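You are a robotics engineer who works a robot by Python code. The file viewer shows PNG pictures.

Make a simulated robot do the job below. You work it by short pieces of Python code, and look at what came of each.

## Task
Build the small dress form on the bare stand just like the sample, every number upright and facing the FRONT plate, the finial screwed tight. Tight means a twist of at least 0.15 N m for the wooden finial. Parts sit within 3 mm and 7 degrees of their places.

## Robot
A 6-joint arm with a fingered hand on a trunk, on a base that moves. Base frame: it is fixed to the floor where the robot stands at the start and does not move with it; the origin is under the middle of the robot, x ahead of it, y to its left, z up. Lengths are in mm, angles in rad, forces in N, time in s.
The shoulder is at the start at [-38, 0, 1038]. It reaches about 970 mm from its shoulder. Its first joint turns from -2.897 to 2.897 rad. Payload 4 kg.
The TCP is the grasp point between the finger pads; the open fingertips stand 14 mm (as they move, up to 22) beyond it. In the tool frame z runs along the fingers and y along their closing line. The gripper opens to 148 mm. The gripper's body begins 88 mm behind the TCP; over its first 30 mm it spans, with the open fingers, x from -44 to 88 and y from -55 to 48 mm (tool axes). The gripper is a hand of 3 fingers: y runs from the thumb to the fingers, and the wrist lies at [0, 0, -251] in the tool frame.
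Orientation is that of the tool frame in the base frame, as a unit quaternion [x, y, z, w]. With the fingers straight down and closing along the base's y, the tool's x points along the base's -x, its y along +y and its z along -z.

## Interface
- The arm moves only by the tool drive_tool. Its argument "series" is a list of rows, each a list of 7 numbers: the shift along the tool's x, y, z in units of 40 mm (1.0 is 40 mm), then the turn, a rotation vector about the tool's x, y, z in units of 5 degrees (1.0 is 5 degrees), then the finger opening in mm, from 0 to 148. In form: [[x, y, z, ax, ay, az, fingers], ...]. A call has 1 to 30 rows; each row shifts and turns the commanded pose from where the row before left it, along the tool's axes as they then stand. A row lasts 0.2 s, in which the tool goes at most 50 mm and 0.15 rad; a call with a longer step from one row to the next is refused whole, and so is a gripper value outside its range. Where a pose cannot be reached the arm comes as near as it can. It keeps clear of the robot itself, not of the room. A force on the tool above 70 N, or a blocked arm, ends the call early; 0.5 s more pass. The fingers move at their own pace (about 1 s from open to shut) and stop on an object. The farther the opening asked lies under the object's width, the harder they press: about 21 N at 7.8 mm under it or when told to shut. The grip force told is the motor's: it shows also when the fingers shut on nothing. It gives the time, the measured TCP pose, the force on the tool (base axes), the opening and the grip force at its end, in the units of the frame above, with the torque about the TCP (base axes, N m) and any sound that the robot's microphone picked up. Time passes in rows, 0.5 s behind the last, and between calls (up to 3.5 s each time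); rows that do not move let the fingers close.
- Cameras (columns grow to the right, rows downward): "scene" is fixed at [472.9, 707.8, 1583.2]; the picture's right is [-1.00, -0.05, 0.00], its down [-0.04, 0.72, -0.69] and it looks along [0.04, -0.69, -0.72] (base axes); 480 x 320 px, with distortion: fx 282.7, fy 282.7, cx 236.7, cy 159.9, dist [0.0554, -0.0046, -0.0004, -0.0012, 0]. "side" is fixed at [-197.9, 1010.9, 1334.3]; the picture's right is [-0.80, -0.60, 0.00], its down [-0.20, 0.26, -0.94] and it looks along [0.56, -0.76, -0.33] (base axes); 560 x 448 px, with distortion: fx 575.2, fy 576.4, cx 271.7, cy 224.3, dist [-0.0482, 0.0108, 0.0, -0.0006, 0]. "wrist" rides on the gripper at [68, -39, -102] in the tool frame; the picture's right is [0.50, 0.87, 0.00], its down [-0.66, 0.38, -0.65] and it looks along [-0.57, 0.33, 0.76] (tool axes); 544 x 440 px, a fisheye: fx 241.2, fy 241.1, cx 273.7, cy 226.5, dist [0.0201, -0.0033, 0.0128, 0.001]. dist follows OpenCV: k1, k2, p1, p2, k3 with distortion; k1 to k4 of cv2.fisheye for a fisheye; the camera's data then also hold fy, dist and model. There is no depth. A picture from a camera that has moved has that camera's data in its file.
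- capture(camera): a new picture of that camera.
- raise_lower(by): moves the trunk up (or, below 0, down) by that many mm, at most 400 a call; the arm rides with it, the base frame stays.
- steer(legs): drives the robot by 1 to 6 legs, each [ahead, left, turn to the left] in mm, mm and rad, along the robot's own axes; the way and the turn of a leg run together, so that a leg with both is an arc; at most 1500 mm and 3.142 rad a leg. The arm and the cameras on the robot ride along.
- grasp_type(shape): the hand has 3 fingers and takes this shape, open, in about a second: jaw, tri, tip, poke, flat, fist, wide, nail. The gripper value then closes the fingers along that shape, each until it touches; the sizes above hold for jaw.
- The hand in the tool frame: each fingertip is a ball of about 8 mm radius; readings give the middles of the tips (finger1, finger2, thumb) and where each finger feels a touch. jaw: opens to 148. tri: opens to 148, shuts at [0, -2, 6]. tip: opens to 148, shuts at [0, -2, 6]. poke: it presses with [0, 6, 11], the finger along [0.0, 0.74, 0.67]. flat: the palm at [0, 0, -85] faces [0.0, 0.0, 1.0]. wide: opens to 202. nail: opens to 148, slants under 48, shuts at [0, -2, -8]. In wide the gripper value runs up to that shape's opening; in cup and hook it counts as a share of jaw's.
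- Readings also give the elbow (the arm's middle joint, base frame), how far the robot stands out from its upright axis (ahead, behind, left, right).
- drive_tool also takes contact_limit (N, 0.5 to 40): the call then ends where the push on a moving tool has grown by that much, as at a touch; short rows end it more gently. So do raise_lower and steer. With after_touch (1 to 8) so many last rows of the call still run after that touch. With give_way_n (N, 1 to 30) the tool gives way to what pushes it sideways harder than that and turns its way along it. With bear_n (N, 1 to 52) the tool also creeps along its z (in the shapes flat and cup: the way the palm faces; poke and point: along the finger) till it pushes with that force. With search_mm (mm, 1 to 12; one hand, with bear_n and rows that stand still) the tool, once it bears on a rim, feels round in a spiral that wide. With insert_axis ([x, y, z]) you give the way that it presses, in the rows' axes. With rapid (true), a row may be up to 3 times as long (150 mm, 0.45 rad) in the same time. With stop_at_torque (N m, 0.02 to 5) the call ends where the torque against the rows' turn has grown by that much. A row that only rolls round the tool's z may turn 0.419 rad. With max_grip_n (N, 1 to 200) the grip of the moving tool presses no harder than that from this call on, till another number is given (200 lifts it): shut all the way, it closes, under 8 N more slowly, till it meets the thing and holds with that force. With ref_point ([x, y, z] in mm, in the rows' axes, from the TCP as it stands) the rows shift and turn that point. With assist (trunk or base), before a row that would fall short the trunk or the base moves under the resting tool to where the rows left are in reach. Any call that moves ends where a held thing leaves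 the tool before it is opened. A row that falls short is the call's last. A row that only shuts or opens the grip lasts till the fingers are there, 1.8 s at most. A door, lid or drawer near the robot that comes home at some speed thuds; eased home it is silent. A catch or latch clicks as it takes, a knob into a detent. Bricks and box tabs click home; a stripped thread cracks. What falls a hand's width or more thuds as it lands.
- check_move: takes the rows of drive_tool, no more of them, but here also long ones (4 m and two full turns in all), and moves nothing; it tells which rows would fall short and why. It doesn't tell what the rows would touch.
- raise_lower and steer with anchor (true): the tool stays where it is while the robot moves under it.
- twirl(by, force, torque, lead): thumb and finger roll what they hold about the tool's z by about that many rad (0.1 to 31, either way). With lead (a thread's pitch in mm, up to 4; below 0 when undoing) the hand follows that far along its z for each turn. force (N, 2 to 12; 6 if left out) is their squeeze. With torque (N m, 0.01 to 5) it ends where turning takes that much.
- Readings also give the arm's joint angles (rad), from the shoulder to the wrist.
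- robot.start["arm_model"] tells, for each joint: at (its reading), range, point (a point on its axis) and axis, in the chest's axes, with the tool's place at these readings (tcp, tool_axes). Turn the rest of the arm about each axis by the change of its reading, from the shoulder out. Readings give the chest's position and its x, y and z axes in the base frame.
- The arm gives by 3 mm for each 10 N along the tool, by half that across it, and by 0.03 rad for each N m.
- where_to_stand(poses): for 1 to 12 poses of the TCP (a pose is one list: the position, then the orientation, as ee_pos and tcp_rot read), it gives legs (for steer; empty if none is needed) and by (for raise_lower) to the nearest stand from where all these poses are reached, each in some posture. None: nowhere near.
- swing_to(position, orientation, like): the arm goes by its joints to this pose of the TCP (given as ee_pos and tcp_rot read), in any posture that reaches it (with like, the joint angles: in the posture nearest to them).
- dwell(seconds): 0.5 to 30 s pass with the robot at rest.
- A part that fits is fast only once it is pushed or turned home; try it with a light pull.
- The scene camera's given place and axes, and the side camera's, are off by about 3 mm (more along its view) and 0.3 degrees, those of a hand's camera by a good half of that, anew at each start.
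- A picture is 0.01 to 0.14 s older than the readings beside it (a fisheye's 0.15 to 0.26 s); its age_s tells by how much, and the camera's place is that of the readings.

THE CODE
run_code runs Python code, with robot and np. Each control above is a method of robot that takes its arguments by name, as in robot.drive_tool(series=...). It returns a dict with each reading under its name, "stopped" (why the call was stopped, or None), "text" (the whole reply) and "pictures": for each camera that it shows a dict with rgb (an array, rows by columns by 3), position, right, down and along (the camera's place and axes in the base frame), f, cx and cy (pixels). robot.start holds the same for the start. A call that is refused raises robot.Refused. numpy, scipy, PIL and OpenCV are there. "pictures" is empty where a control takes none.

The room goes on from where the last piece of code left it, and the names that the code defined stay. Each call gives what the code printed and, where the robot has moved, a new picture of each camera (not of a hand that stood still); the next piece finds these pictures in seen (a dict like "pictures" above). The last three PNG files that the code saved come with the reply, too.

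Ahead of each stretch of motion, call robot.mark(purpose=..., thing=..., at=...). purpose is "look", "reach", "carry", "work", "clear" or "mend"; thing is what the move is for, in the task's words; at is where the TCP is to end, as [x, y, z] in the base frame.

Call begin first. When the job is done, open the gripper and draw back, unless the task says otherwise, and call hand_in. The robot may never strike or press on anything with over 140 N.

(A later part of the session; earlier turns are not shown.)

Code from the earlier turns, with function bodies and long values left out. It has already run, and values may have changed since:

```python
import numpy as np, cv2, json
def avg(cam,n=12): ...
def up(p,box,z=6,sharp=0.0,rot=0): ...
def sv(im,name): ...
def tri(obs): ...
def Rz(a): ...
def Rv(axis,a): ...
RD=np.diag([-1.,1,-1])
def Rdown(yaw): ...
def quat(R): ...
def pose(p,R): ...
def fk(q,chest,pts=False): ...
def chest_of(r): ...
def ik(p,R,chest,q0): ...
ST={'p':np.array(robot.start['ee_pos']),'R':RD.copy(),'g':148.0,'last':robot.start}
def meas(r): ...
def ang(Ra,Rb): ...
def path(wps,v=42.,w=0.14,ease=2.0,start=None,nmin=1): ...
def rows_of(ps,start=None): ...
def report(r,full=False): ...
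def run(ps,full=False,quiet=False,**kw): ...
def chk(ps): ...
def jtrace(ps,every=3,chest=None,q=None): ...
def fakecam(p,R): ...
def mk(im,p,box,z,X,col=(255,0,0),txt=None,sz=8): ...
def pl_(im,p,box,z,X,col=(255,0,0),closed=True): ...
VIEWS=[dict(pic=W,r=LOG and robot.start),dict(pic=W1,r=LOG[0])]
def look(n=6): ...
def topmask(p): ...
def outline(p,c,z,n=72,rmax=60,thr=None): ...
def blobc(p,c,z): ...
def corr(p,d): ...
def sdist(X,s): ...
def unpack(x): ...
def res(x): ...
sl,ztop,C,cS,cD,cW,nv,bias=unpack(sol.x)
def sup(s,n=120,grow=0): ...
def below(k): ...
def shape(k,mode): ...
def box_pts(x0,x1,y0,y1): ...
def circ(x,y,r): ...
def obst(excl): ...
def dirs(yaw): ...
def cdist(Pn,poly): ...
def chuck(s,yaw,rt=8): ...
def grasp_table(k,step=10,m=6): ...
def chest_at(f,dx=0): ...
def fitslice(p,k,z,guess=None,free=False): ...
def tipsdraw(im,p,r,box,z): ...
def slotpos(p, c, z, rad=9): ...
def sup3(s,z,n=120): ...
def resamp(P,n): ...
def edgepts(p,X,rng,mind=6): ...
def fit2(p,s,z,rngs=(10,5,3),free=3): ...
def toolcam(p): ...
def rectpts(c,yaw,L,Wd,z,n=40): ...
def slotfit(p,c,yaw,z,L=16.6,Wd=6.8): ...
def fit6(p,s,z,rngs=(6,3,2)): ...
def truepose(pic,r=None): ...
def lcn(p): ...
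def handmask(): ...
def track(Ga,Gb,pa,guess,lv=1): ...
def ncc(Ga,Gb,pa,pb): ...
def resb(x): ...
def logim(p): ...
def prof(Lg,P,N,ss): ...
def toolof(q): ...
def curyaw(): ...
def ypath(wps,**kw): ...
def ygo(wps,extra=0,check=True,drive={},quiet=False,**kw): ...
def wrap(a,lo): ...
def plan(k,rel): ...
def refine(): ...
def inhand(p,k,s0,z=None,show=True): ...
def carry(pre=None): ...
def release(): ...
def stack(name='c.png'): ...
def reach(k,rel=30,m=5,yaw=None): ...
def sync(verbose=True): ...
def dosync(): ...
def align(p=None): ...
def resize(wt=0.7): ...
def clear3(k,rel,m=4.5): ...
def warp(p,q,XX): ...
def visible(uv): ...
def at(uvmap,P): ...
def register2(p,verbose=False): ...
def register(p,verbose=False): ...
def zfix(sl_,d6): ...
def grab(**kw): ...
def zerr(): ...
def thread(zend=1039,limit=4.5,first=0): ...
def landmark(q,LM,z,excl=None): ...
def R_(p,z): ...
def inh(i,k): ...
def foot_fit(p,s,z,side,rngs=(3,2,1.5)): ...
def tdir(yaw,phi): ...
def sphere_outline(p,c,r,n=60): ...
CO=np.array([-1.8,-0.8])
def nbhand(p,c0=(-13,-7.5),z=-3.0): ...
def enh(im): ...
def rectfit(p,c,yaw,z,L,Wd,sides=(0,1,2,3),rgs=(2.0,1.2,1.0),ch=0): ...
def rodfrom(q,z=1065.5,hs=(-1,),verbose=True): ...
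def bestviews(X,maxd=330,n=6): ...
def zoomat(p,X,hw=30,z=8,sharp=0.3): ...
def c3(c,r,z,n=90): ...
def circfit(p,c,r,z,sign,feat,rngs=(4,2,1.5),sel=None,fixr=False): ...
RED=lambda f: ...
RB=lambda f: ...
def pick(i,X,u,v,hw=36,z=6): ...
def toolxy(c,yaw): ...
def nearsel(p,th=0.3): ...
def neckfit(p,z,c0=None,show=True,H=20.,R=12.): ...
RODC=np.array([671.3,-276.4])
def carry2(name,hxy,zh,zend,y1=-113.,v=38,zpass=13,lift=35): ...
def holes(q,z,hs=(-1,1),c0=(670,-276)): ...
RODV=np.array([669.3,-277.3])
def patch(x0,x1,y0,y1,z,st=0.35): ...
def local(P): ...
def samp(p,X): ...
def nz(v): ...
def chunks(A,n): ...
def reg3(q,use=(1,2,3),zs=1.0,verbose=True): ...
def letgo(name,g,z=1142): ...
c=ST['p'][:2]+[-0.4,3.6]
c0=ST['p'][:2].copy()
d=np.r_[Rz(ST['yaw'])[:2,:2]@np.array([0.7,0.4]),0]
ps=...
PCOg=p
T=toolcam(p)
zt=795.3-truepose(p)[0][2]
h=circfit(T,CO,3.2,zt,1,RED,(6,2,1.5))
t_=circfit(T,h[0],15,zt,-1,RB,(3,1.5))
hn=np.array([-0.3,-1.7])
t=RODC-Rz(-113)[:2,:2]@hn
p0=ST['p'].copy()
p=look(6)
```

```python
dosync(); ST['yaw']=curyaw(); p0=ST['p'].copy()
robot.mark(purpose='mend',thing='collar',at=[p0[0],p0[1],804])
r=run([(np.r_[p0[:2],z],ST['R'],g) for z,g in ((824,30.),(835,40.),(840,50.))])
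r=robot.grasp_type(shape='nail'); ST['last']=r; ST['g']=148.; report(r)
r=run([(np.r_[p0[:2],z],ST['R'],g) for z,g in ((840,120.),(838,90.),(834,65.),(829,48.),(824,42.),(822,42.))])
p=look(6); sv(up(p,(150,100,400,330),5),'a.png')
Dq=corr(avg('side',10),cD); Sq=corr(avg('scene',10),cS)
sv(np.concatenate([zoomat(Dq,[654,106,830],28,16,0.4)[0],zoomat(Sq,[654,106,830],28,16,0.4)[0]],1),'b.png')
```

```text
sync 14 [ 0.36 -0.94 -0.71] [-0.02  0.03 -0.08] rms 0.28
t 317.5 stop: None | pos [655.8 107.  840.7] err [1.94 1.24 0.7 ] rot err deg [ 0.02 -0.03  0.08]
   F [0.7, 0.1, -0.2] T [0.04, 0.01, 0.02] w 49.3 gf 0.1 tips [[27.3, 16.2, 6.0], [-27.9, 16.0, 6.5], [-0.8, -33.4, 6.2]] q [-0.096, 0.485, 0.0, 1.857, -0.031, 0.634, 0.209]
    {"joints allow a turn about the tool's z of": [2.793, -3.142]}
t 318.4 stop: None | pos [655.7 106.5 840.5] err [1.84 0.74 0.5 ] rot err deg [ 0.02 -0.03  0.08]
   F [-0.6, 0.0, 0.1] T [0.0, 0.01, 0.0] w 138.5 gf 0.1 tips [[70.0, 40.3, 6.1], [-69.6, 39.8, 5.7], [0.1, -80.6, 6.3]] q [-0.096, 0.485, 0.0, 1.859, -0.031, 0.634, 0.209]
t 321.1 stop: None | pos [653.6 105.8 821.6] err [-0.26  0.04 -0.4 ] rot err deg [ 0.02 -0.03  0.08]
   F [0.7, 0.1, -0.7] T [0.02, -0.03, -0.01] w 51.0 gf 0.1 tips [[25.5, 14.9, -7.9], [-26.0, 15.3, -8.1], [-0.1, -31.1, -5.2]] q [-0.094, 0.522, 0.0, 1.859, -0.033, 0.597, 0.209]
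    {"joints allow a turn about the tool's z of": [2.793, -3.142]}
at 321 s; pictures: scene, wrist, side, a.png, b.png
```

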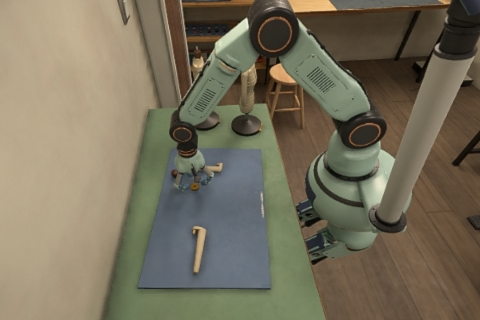

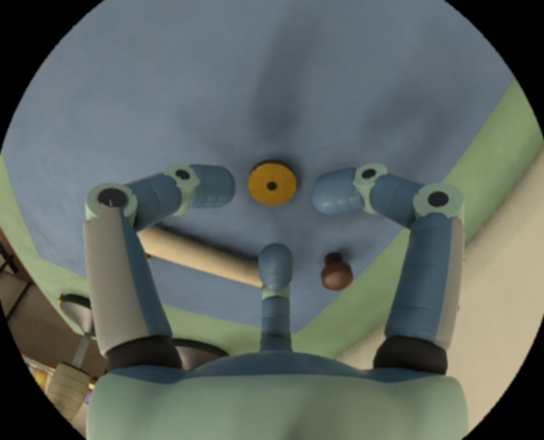

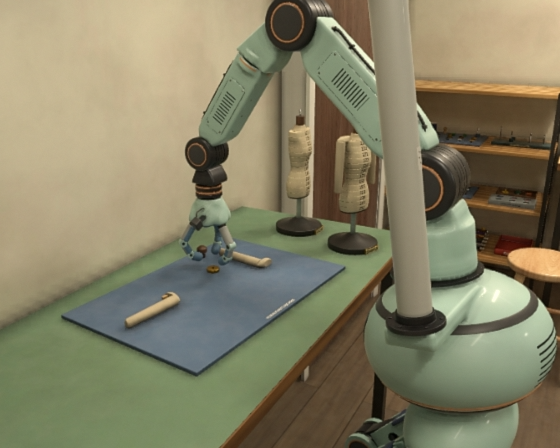

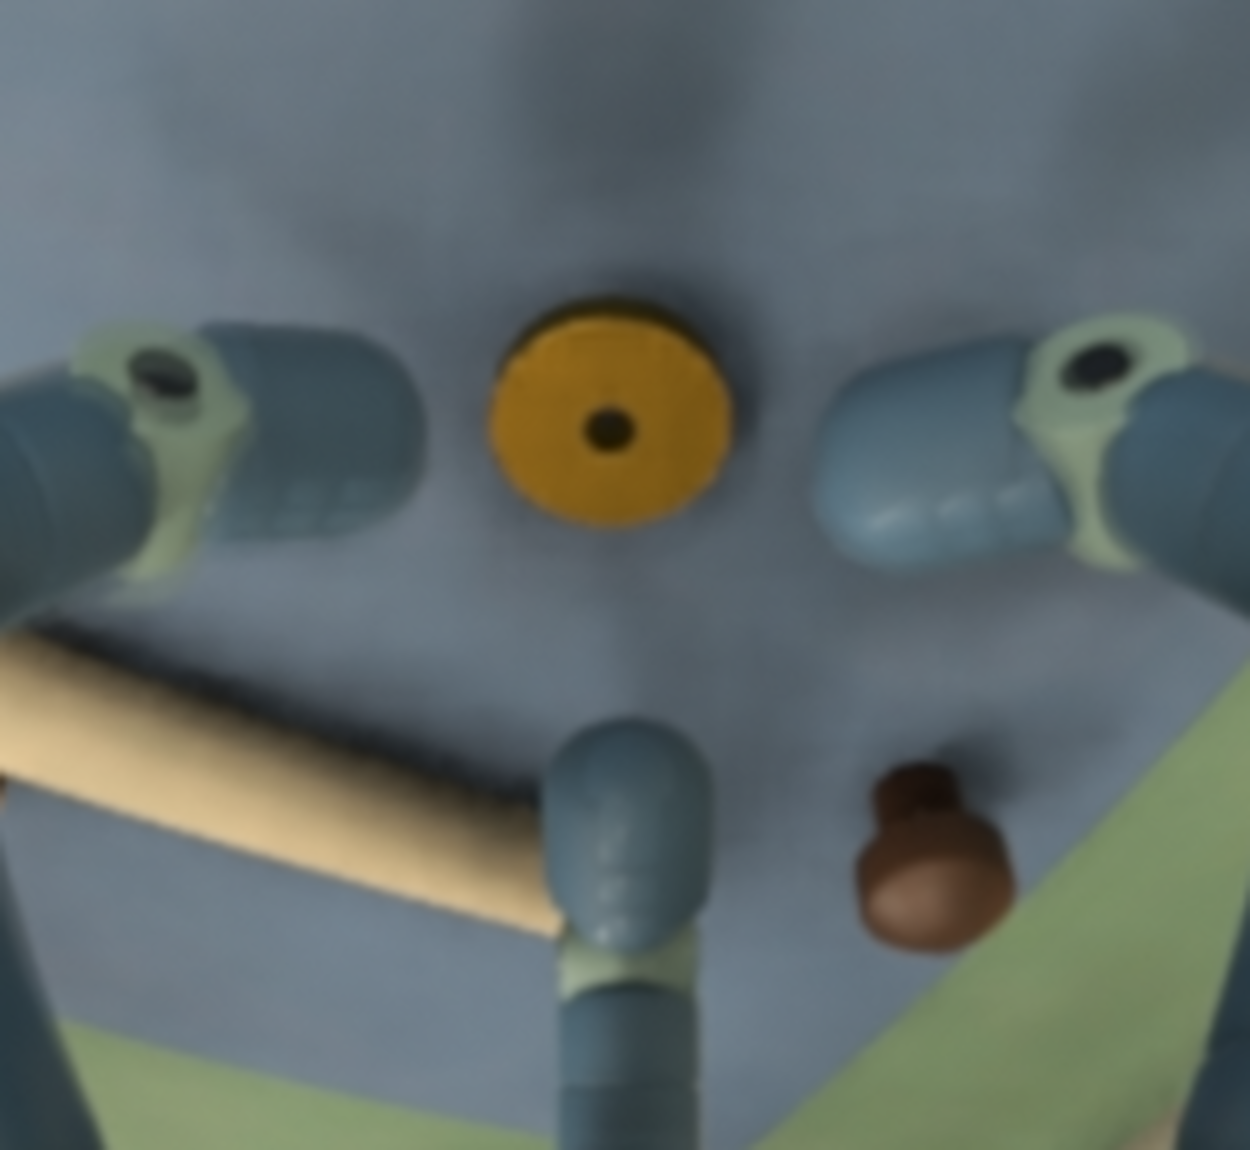

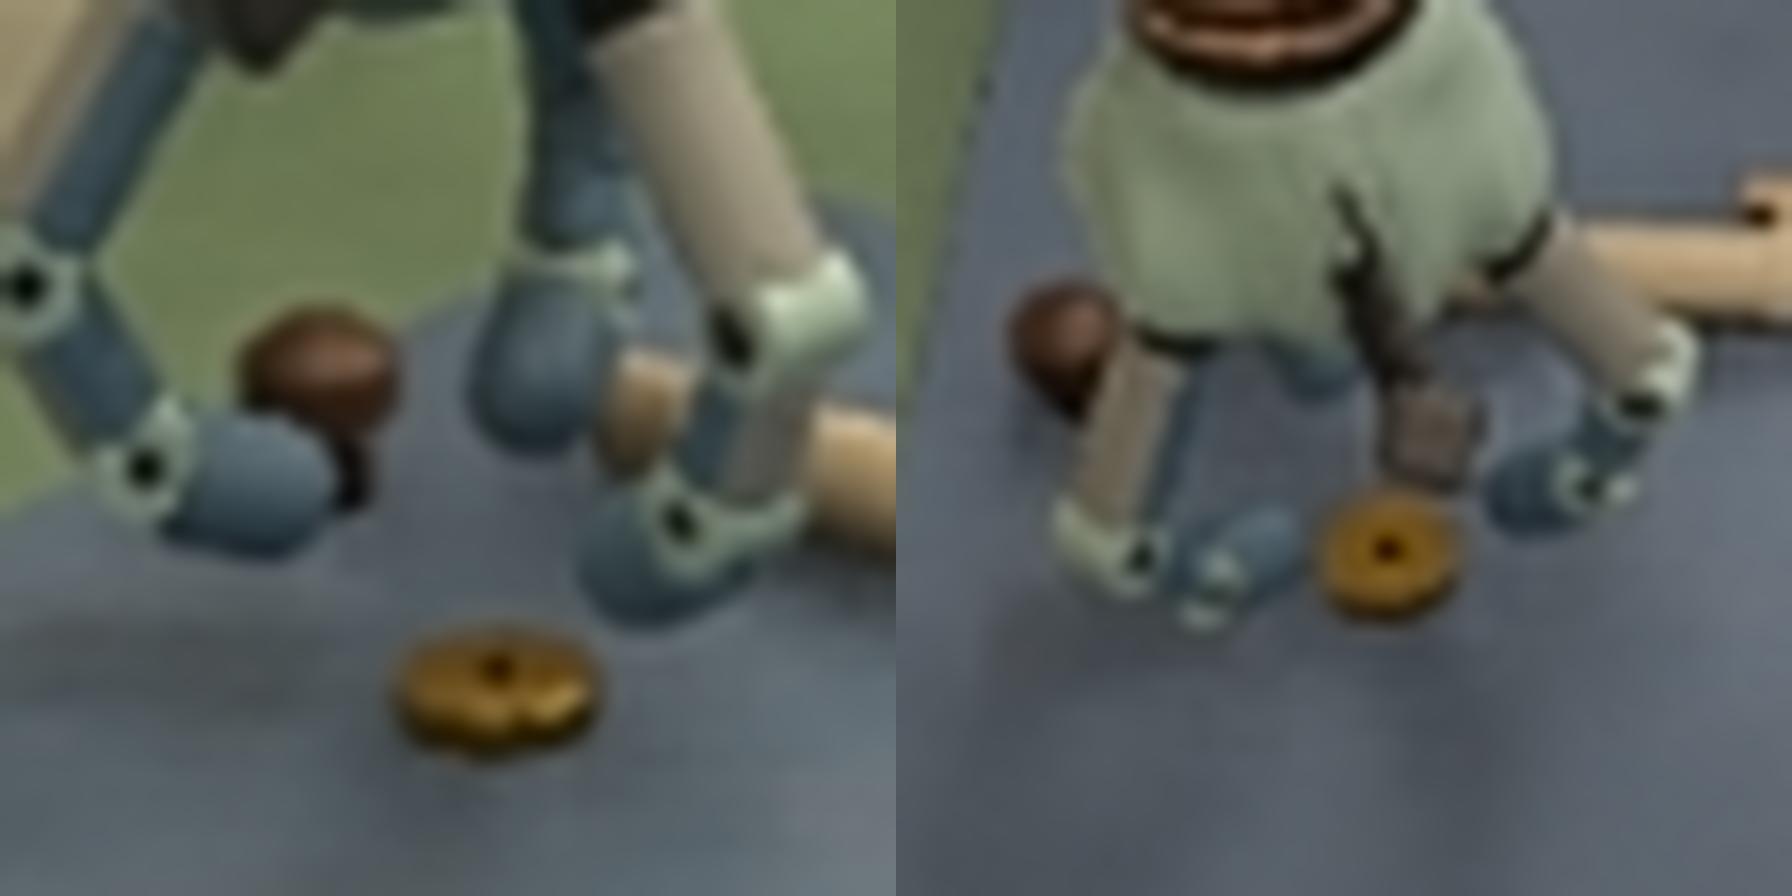

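```python
dosync(); p=look(4); T=toolcam(p); zt=795.5-truepose(p)[0][2]
h=circfit(T,CO,3.2,zt,1,RED,(6,2,1.5)); t_=circfit(T,h[0],15,zt,-1,RB,(3,1.5)); print(zt,h[:2],t_[:2],ST['p'])
d=Rz(ST['yaw'])[:2,:2]@((h[0][:2]+t_[0][:2])/2-[-1.5,-0.3]); print(d); assert np.linalg.norm(d)<4
c0=ST['p'][:2].copy()
ps=[(np.r_[c0+d*f,z],ST['R'],42.) for f,z in ((.4,817.5),(.8,812.5),(1,807.5),(1,802.5),(1,798),(1,795),(1,793),(1,791.5),(1,790),(1,788.5),(1,787))]
r=run(ps,contact_limit=2.5); dosync()
p=look(4); T=toolcam(p); zt=795.5-truepose(p)[0][2]
h=circfit(T,CO,3.2,zt,1,RED,(6,2,1.5)); t_=circfit(T,h[0],15,zt,-1,RB,(3,1.5)); print(zt,h[:2],t_[:2],ST['p']); sv(up(p,(180,130,370,300),5),'a.png')
```

```text
sync 14 [-0.01  0.06 -0.05] [0.02 0.01 0.02] rms 0.27
-26.187913763989627 (array([ 0.59, -1.65,  3.09]), 0.01) (array([ 0.04, -1.85, 15.09]), 0.06) [653.85 105.82 821.95]
[-1.61 -1.68]
t 324.6 stop: stopped in row 11: the force on the tool changed by as much as was asked; the commanded pose now lies on the row's line, as far along as the tool got | pos [651.1 103.3 789.9] err [-1.15 -0.84  2.9 ] rot err deg [ 0.   -0.04  0.06]
   F [-0.2, -1.4, 0.8] T [0.0, 0.01, 0.0] w 41.3 gf 0.0 tips [[24.8, 13.6, -7.7], [-25.6, 13.7, -7.4], [-0.4, -29.2, -9.0]] q [-0.091, 0.586, 0.0, 1.862, -0.035, 0.527, 0.209]
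    {'touch': [[20.0, 13.2, 0.1], None, None], "joints allow a turn about the tool's z of": [2.793, -3.142], 'stopped in row 11': "the force on the tool changed by as much as was asked; the commanded pose now lies on the row's line, as far along as the tool got"}
sync 14 [ 0.98  0.84 -1.66] [-0.02  0.05 -0.05] rms 0.27
6.3799609608011 (array([0.15, 0.82, 3.17]), 0.05) (array([-0.28,  0.58, 15.18]), 0.11) [652.08 104.14 788.24]
at 325 s; pictures: scene, wrist, side, a.png
```

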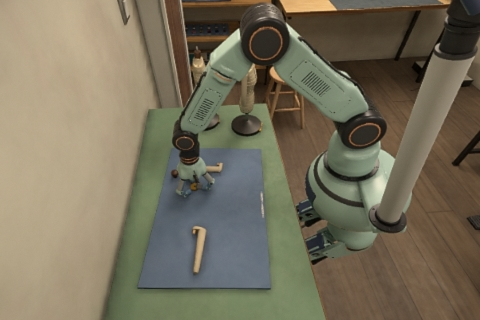

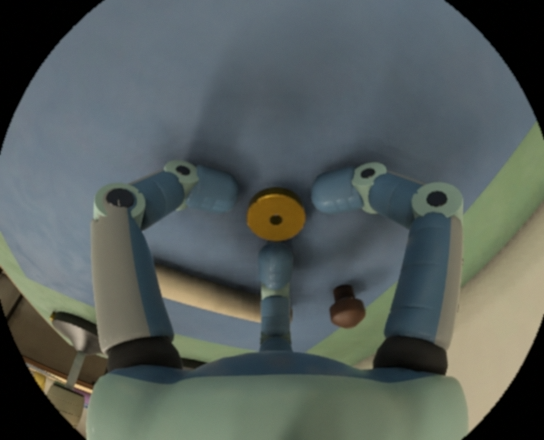

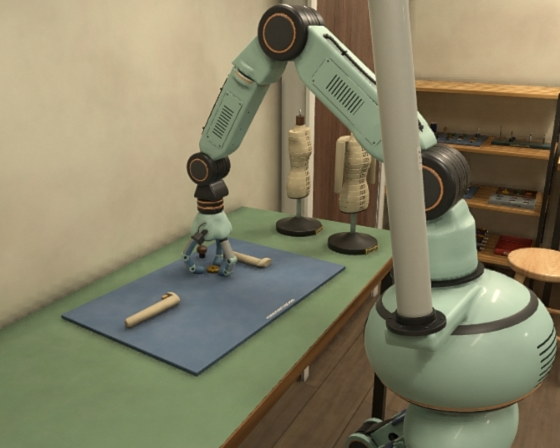

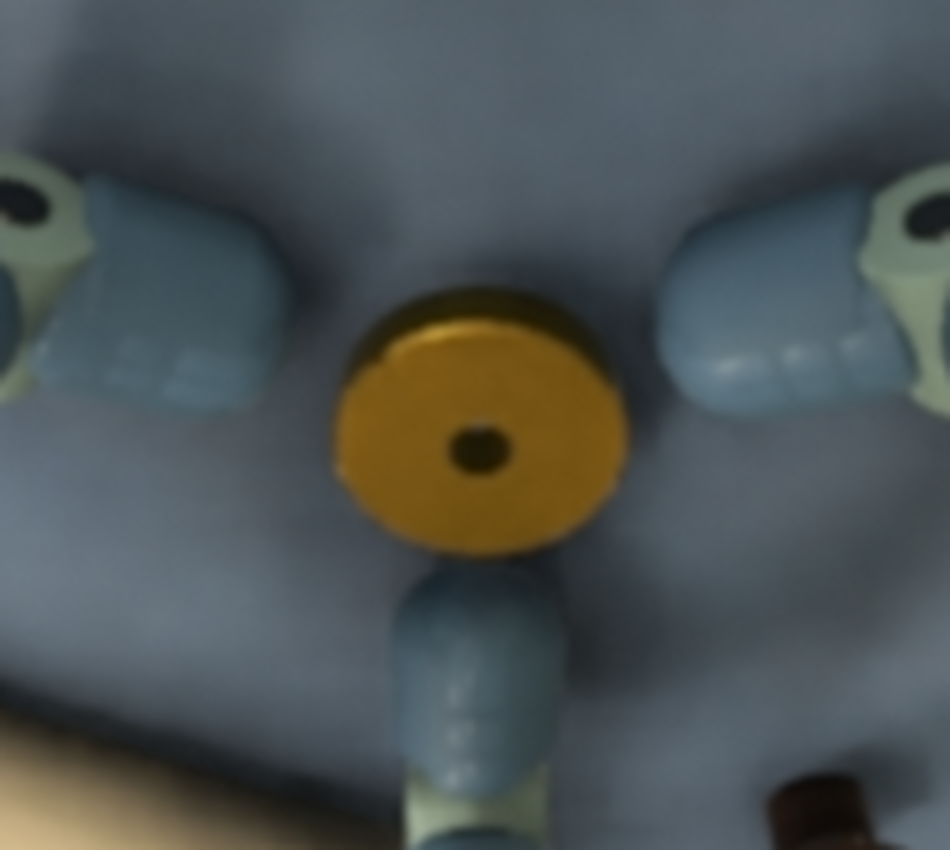

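```python
ps=[(ST['p'],ST['R'],42.)]*3+[(ST['p'],ST['R'],0.)]*3
r=run(ps,max_grip_n=5,bear_n=3); dosync(); print(ST['p'])
p=look(6); PCOg=p; T=toolcam(p); zt=796.3-truepose(p)[0][2]
h=circfit(T,CO,3.2,zt,1,RED,(6,2,1.5)); t_=circfit(T,h[0],15,zt,-1,RB,(3,1.5)); print(zt,h[:2],t_[:2],ST['p']); sv(up(p,(200,140,350,290),6),'a.png')
```

```text
t 326.2 stop: None | pos [652.4 104.  788.1] err [ 0.32 -0.14 -0.14] rot err deg [ 0.02 -0.05  0.05]
   F [-0.5, -0.2, 1.6] T [0.01, 0.0, -0.01] w 27.5 gf 4.8 tips [[17.8, 11.6, -8.6], [-17.9, 10.3, -8.9], [0.0, -21.6, -8.3]] q [-0.091, 0.59, 0.0, 1.862, -0.035, 0.527, 0.209]
    {'mean force': [-0.3, 0.02, 2.44], 'touch': [[12.7, 8.5, -6.5], [-13.7, 8.4, -5.3], [-1.1, -16.6, -6.1]], "joints allow a turn about the tool's z of": [2.793, -3.142]}
sync 14 [-0.3   0.11 -1.09] [ 0.04 -0.    0.  ] rms 0.29
[651.78 104.25 787.15]
8.332314131670387 (array([-1.07,  0.17,  3.11]), 0.01) (array([-1.62, -0.05, 15.02]), 0.12) [651.78 104.25 787.15]
at 326 s; pictures: scene, wrist, side, a.png
```

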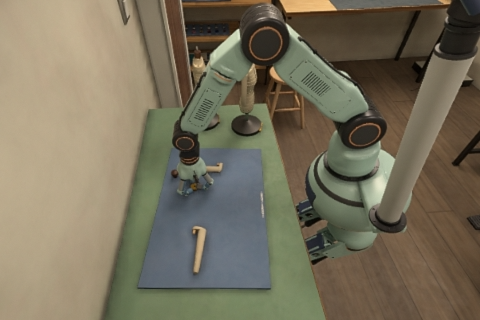

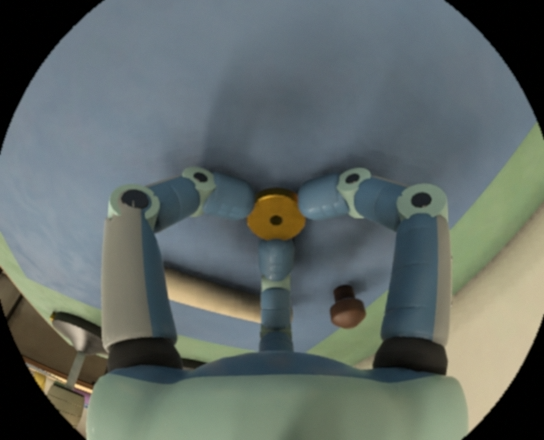

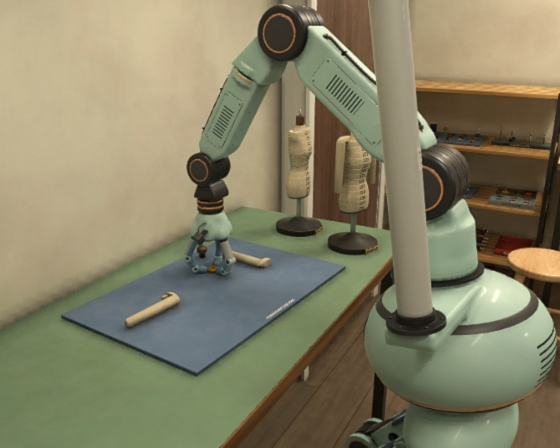

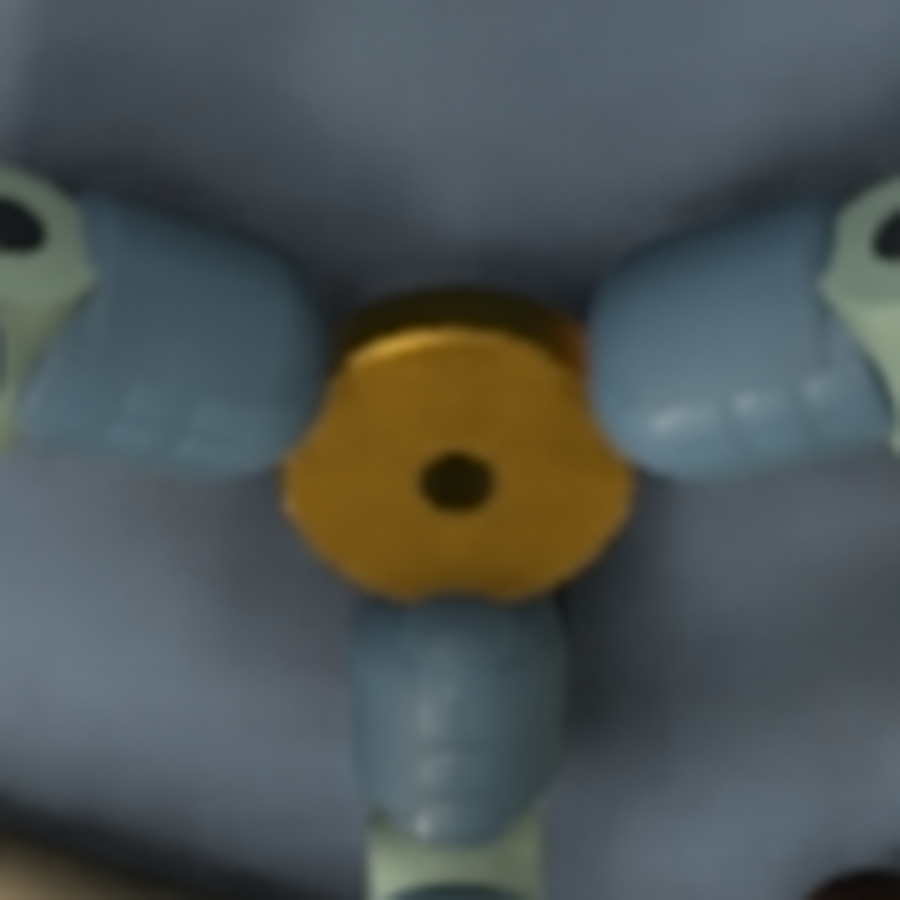

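```python
hn=np.array([-1.35,0.05]); t=RODC-Rz(-113)[:2,:2]@hn
robot.mark(purpose='carry',thing='collar',at=[t[0],t[1],1100])
p0=ST['p'].copy()
r=run([(p0+[0,0,dz],ST['R'],ST['g']) for dz in (4,12,20,28,33)])
p=look(6); sv(np.concatenate([up(PCOg,(200,140,350,290),6),up(p,(200,140,350,290),6)],1),'a.png')
```

```text
t 327.8 stop: None | pos [652.8 103.6 820.8] err [ 1.02 -0.65  0.65] rot err deg [-0.03 -0.21  0.05]
   F [1.1, 0.1, -0.2] T [0.03, -0.02, 0.0] w 26.2 gf 5.3 tips [[17.2, 9.9, -9.6], [-16.9, 10.5, -8.7], [0.3, -21.2, -9.1]] q [-0.091, 0.522, 0.0, 1.866, -0.031, 0.59, 0.206]
    {'touch': [[11.6, 7.9, -9.0], [-12.2, 7.1, -9.0], [-1.8, -15.6, -9.3]], "joints allow a turn about the tool's z of": [2.793, -3.142]}
at 328 s; pictures: scene, wrist, side, a.png
```

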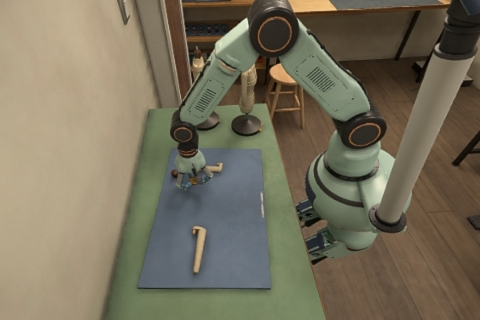

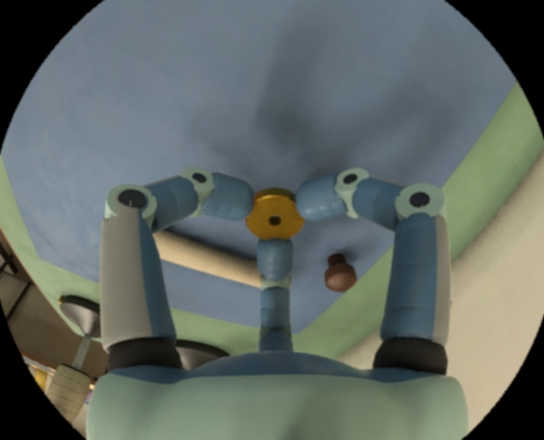

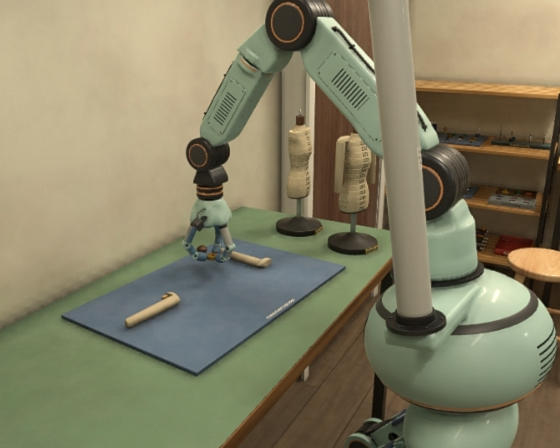

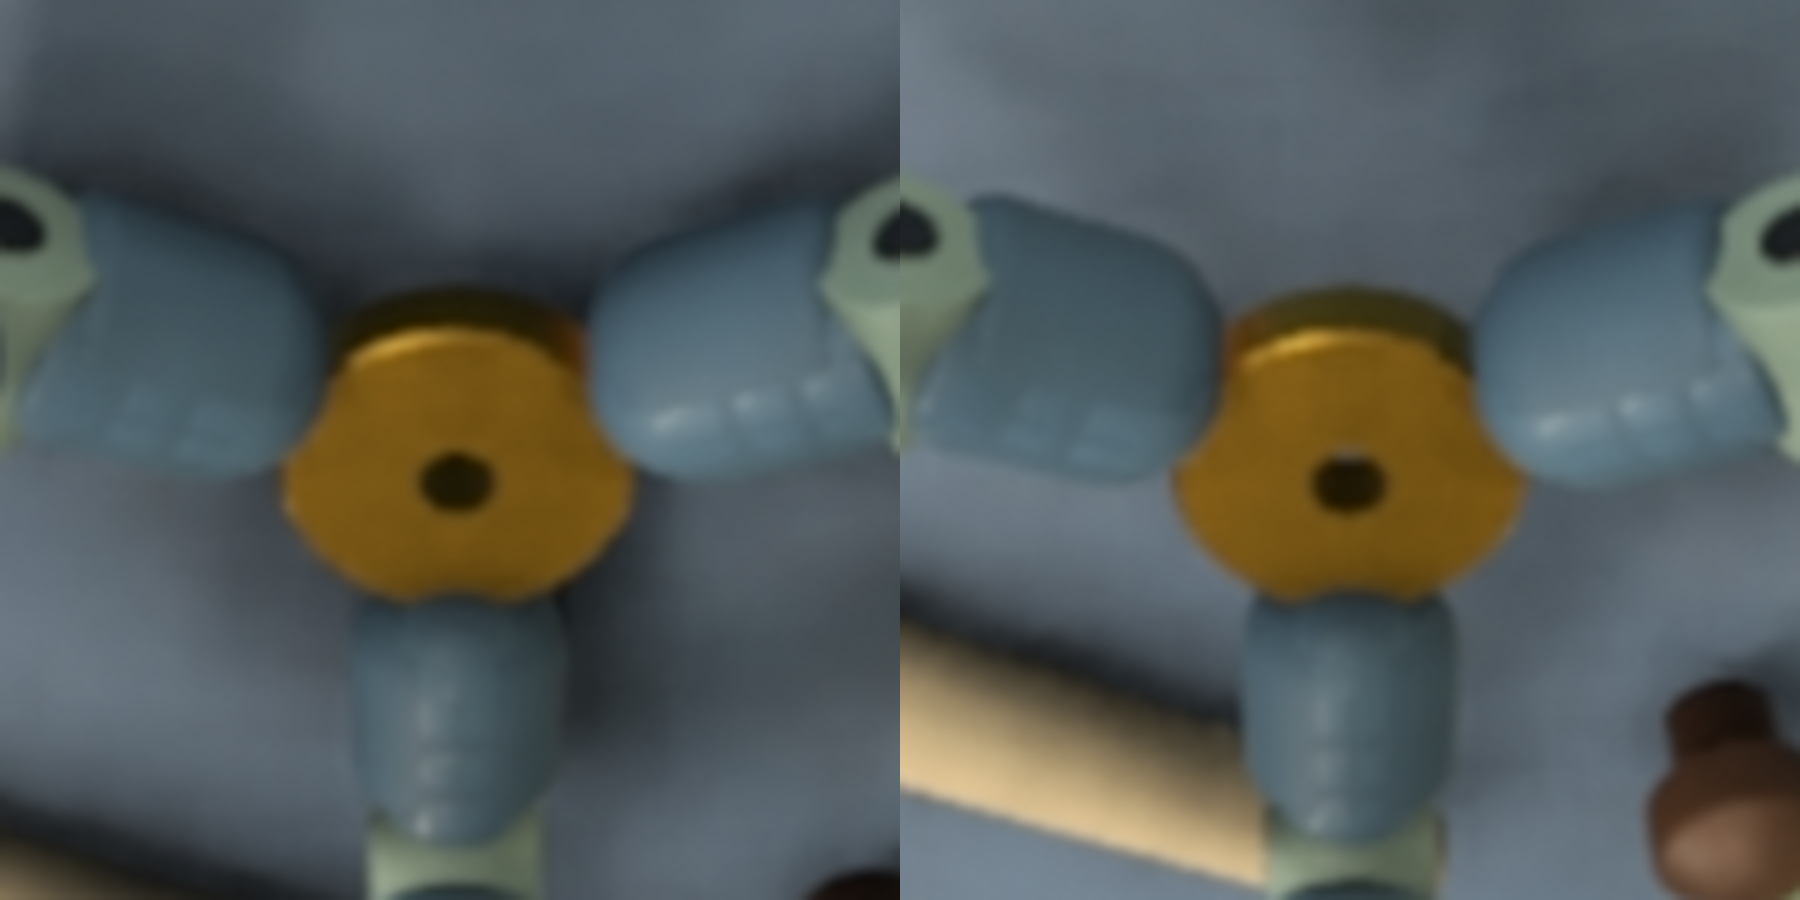

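```python
RODC=np.array([669.9,-276.7]); hn=np.array([-1.0,-0.4])
r=carry2('collar',hn,1123,1099,v=34,zpass=15,lift=40)
def colfit(q,zt=8.9):
    T=toolcam(q); h=circfit(T,CO,3.2,zt,1,RED,(6,2,1.5)); t_=circfit(T,h[0],15,zt,-1,RB,(3,1.5)); print('hole',h[:2],'rim',t_[:2])
    im=up(q,(220,90,330,250),6); pl_(im,T,(220,90),6,c3(h[0],h[0][2],zt)); pl_(im,T,(220,90),6,c3(t_[0],t_[0][2],zt)); pl_(im,T,(220,90),6,c3(t_[0],t_[0][2],zt-7),(0,255,0)); return h[0],t_[0],im
q=look(8); h,t_,im=colfit(q); sv(np.concatenate([im,up(q,(220,90,330,250),6)],1),'a.png')
for use in ((1,2),(1,2,3)):
    u=reg3(q,use); pc,Rc=toolof(u); sw=pc+Rc@RD@np.array([*(0.5*(h[:2]+t_[:2])),1.9]); print('tool',pc,'bottom',sw,'corr',RODV-sw[:2])
print(ST['p'])
```

```text
19 rows
t 331.9 stop: None | pos [ 670.2 -275.9 1121.4] err [ 0.32  1.88 -1.6 ] rot err deg [-0.19  0.29  0.16]
   F [0.0, -0.2, -0.9] T [-0.03, -0.02, 0.03] w 25.2 gf 4.8 tips [[17.2, 9.9, -9.6], [-16.9, 10.5, -8.7], [-0.7, -20.9, -7.6]] q [0.646, 0.525, 0.0, 0.937, 0.098, 1.545, -0.243]
    {'touch': [[11.8, 8.4, -8.7], [-12.1, 7.0, -9.6], [-2.5, -14.8, -8.4]], "joints allow a turn about the tool's z of": [3.142, -2.618]}
sync 14 [-0.1   0.41  0.11] [-0.06  0.01 -0.02] rms 0.28
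hole (array([-1.27, -0.71,  3.1 ]), 0.05) rim (array([-1.69, -0.73, 14.83]), 0.13)
  reg3 [-0.69 -0.62  1.  ] cost 0.052
tool [ 668.55 -277.68 1122.26] bottom [ 668.46 -276.04 1124.15] corr [ 0.84 -1.26]
  reg3 [-0.86  0.21  5.16] cost 3.682
tool [ 668.38 -276.86 1126.41] bottom [ 668.29 -275.21 1128.31] corr [ 1.01 -2.09]
[ 669.78 -277.37 1123.11]
at 332 s; pictures: scene, wrist, side, a.png
```

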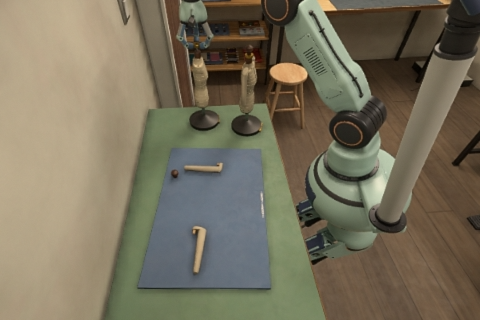

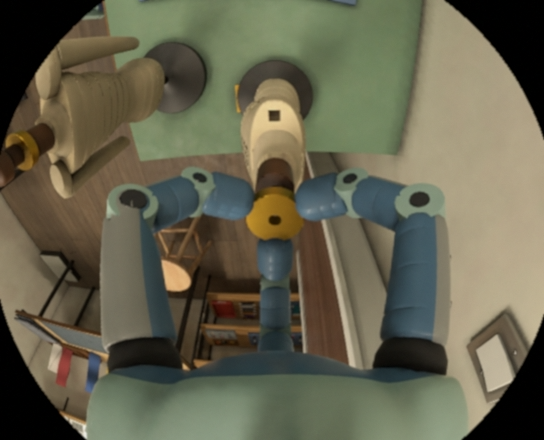

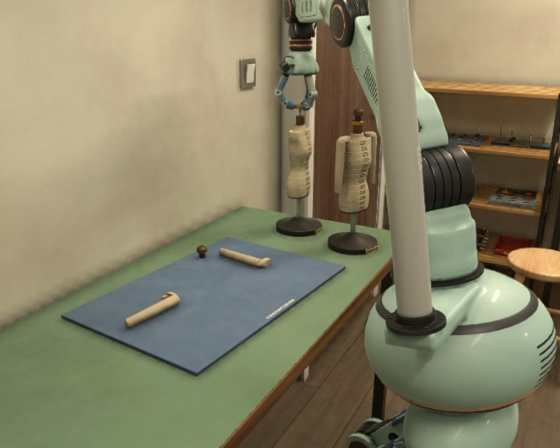

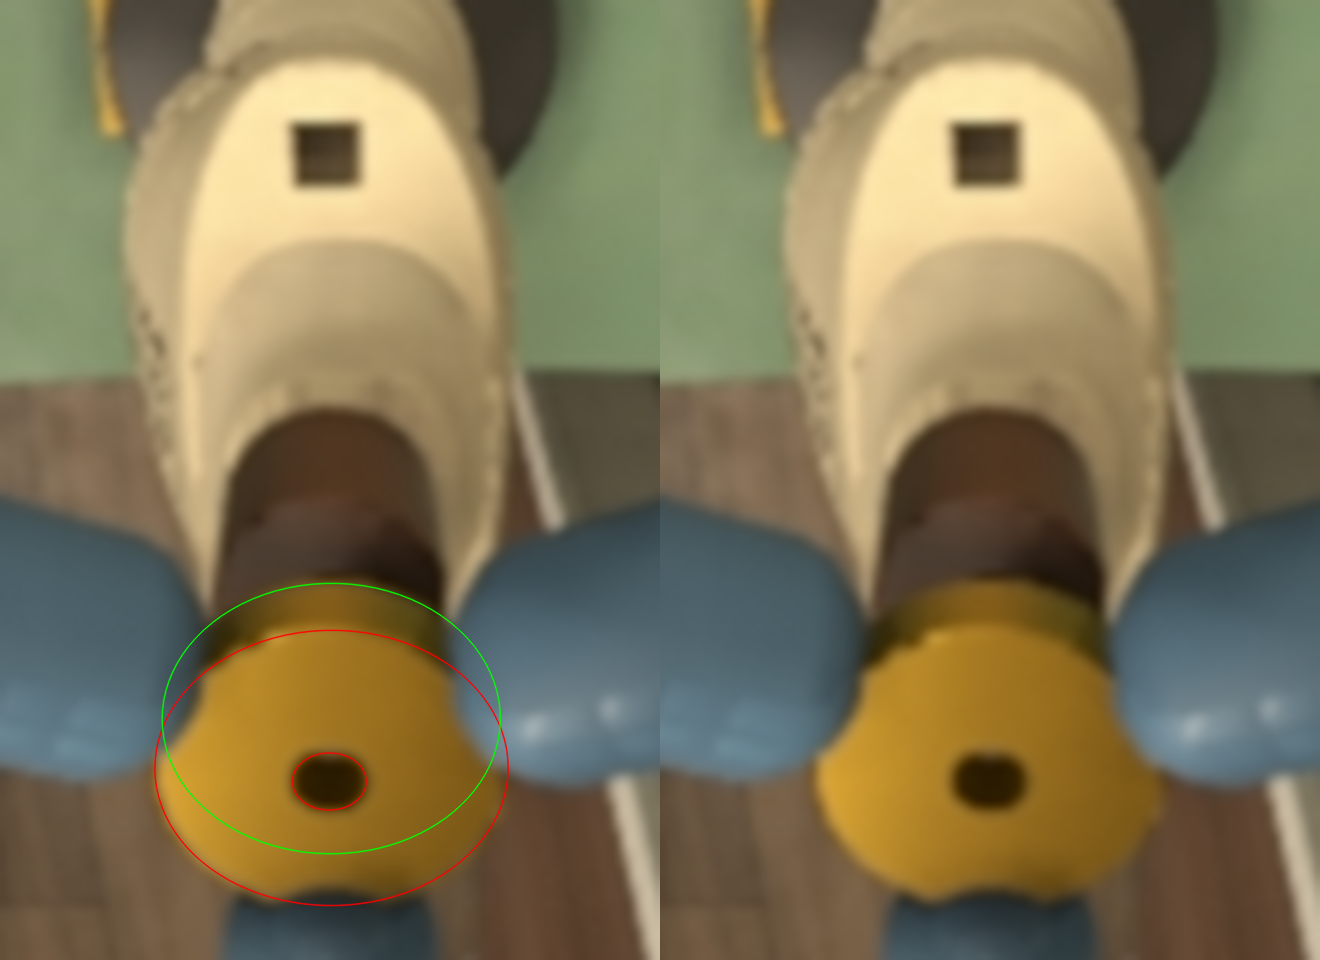

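```python
t=np.array([670.45,-278.1]); z0=ST['p'][2]
zs=[z0-1,z0-2.5,z0-4,z0-5.5,z0-7,z0-9,z0-12,z0-16,z0-19.5,1101,1099.5,1098.3,1097.3]
r=run([(np.array([t[0],t[1],z]),ST['R'],ST['g']) for z in zs],contact_limit=2.5); dosync()
q=look(4); sv(up(q,(190,90,370,300),5),'a.png')
```

```text
t 334.8 stop: stopped in row 12: the force on the tool changed by as much as was asked; the commanded pose now lies on the row's line, as far along as the tool got | pos [ 670.8 -278.7 1100.8] err [ 0.35 -0.6   3.5 ] rot err deg [-0.13  0.28  0.18]
   F [-0.1, 0.0, 0.0] T [0.01, 0.03, -0.03] w 25.3 gf 5.3 tips [[17.9, 8.8, -9.0], [-16.9, 10.5, -8.7], [-0.7, -20.9, -7.6]] q [0.644, 0.524, 0.0, 1.002, 0.098, 1.482, -0.246]
    {'touch': [[12.5, 8.6, -8.8], [-11.8, 7.4, -9.7], [-2.1, -15.1, -8.3]], "joints allow a turn about the tool's z of": [3.142, -2.618], 'stopped in row 12': "the force on the tool changed by as much as was asked; the commanded pose now lies on the row's line, as far along as the tool got"}
sync 14 [-0.35  0.58  0.44] [ 0.11 -0.27 -0.19] rms 0.25
at 335 s; pictures: scene, wrist, side, a.png
```

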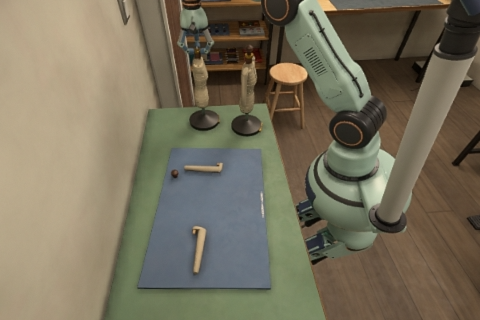

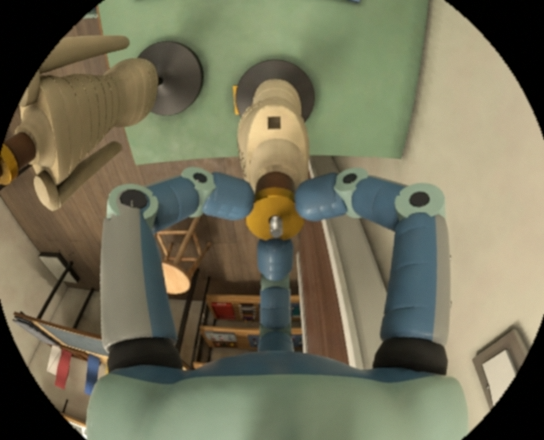

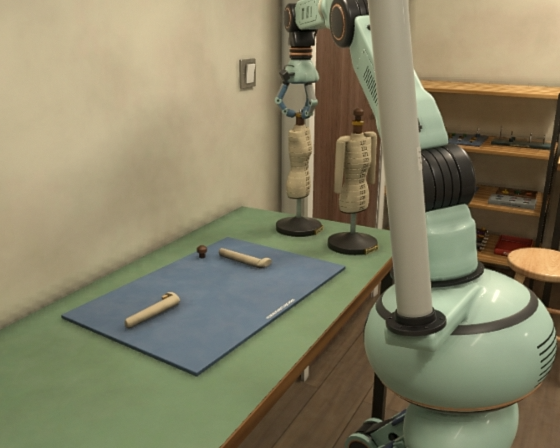

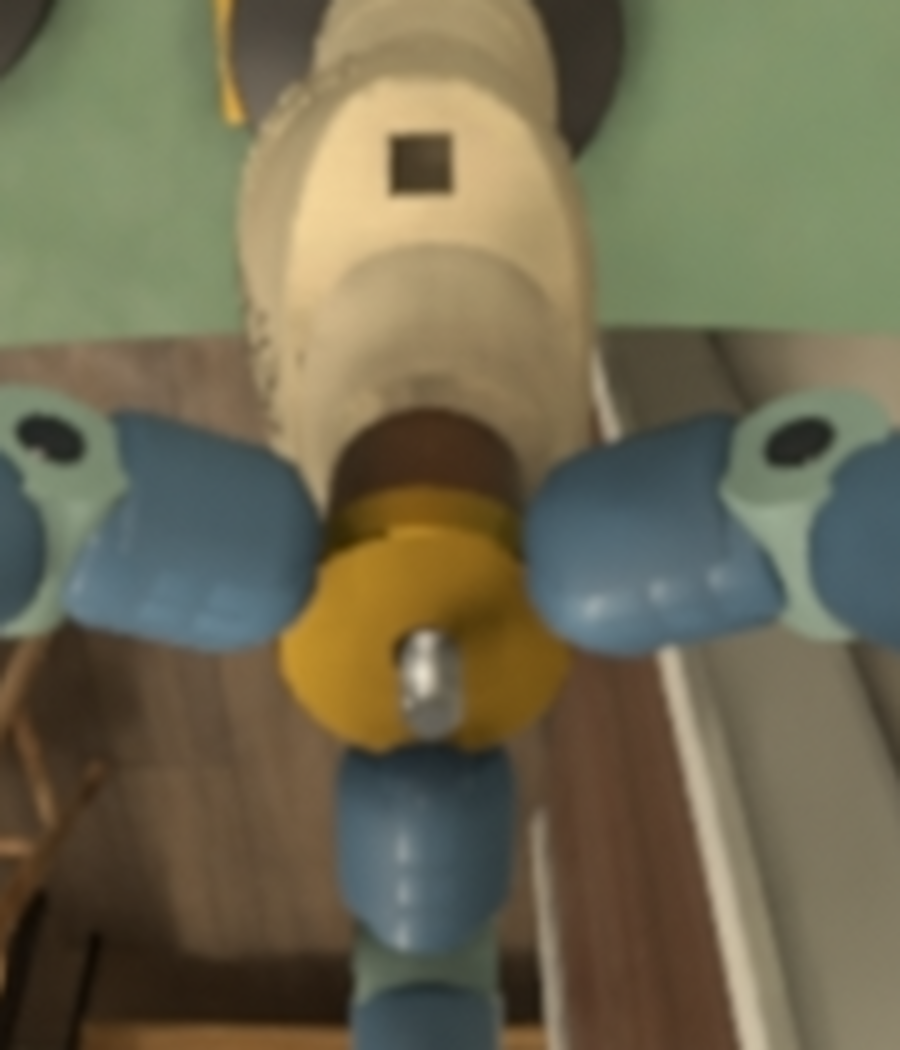

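```python
ST['yaw']=curyaw(); t=ST['p'][:2].copy(); robot.mark(purpose='clear',thing='collar',at=[t[0],t[1],1145])
ps=[(ST['p'],ST['R'],42.)]; ps+=path([([t[0],t[1],1145],None,46.)],v=30,start=ps[-1]); r=run(ps); dosync()
VCO=look(10)
sv(up(VCO,(210,80,340,220),8),'a.png')
X=np.array([728,58,805.]); bv=[i for i in range(len(VIEWS)-16,len(VIEWS)) if np.linalg.norm(VIEWS[i]['pic']['position']-X)<230]; print([(i,VIEWS[i]['pic']['position'].round().tolist()) for i in bv])
ims=[zoomat(VIEWS[i]['pic'],X,30,10)[0] for i in (bv[0],bv[1],bv[-2])]; sv(np.concatenate(ims,1),'b.png')
Dq=corr(avg('side',16),cD); sv(np.concatenate([zoomat(Dq,X,14,22,0.4)[0],zoomat(Dq,[480,-255,1118],14,22,0.4)[0],zoomat(Dq,[670,-277,1108],14,22,0.4)[0]],1),'c.png')
```

```text
t 336.6 stop: None | pos [ 669.1 -277.6 1145.2] err [-1.35  0.52  0.2 ] rot err deg [-0.21  0.2   0.19]
   F [0.7, 0.3, 0.0] T [-0.02, 0.0, 0.0] w 47.0 gf 0.0 tips [[27.0, 14.4, -7.9], [-26.4, 15.7, -8.2], [-0.8, -30.6, -7.9]] q [0.651, 0.539, 0.0, 0.848, 0.098, 1.618, -0.241]
    {"joints allow a turn about the tool's z of": [3.142, -2.618]}
sync 14 [ 0.03  0.08 -0.18] [0.06 0.   0.02] rms 0.28
[(84, [622.0, 172.0, 924.0]), (85, [620.0, 177.0, 907.0]), (86, [621.0, 177.0, 907.0]), (87, [620.0, 176.0, 918.0]), (88, [621.0, 177.0, 925.0]), (89, [621.0, 177.0, 925.0]), (90, [619.0, 175.0, 891.0]), (91, [618.0, 175.0, 891.0]), (92, [620.0, 175.0, 923.0])]
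at 337 s; pictures: scene, wrist, side, a.png, b.png, c.png
```

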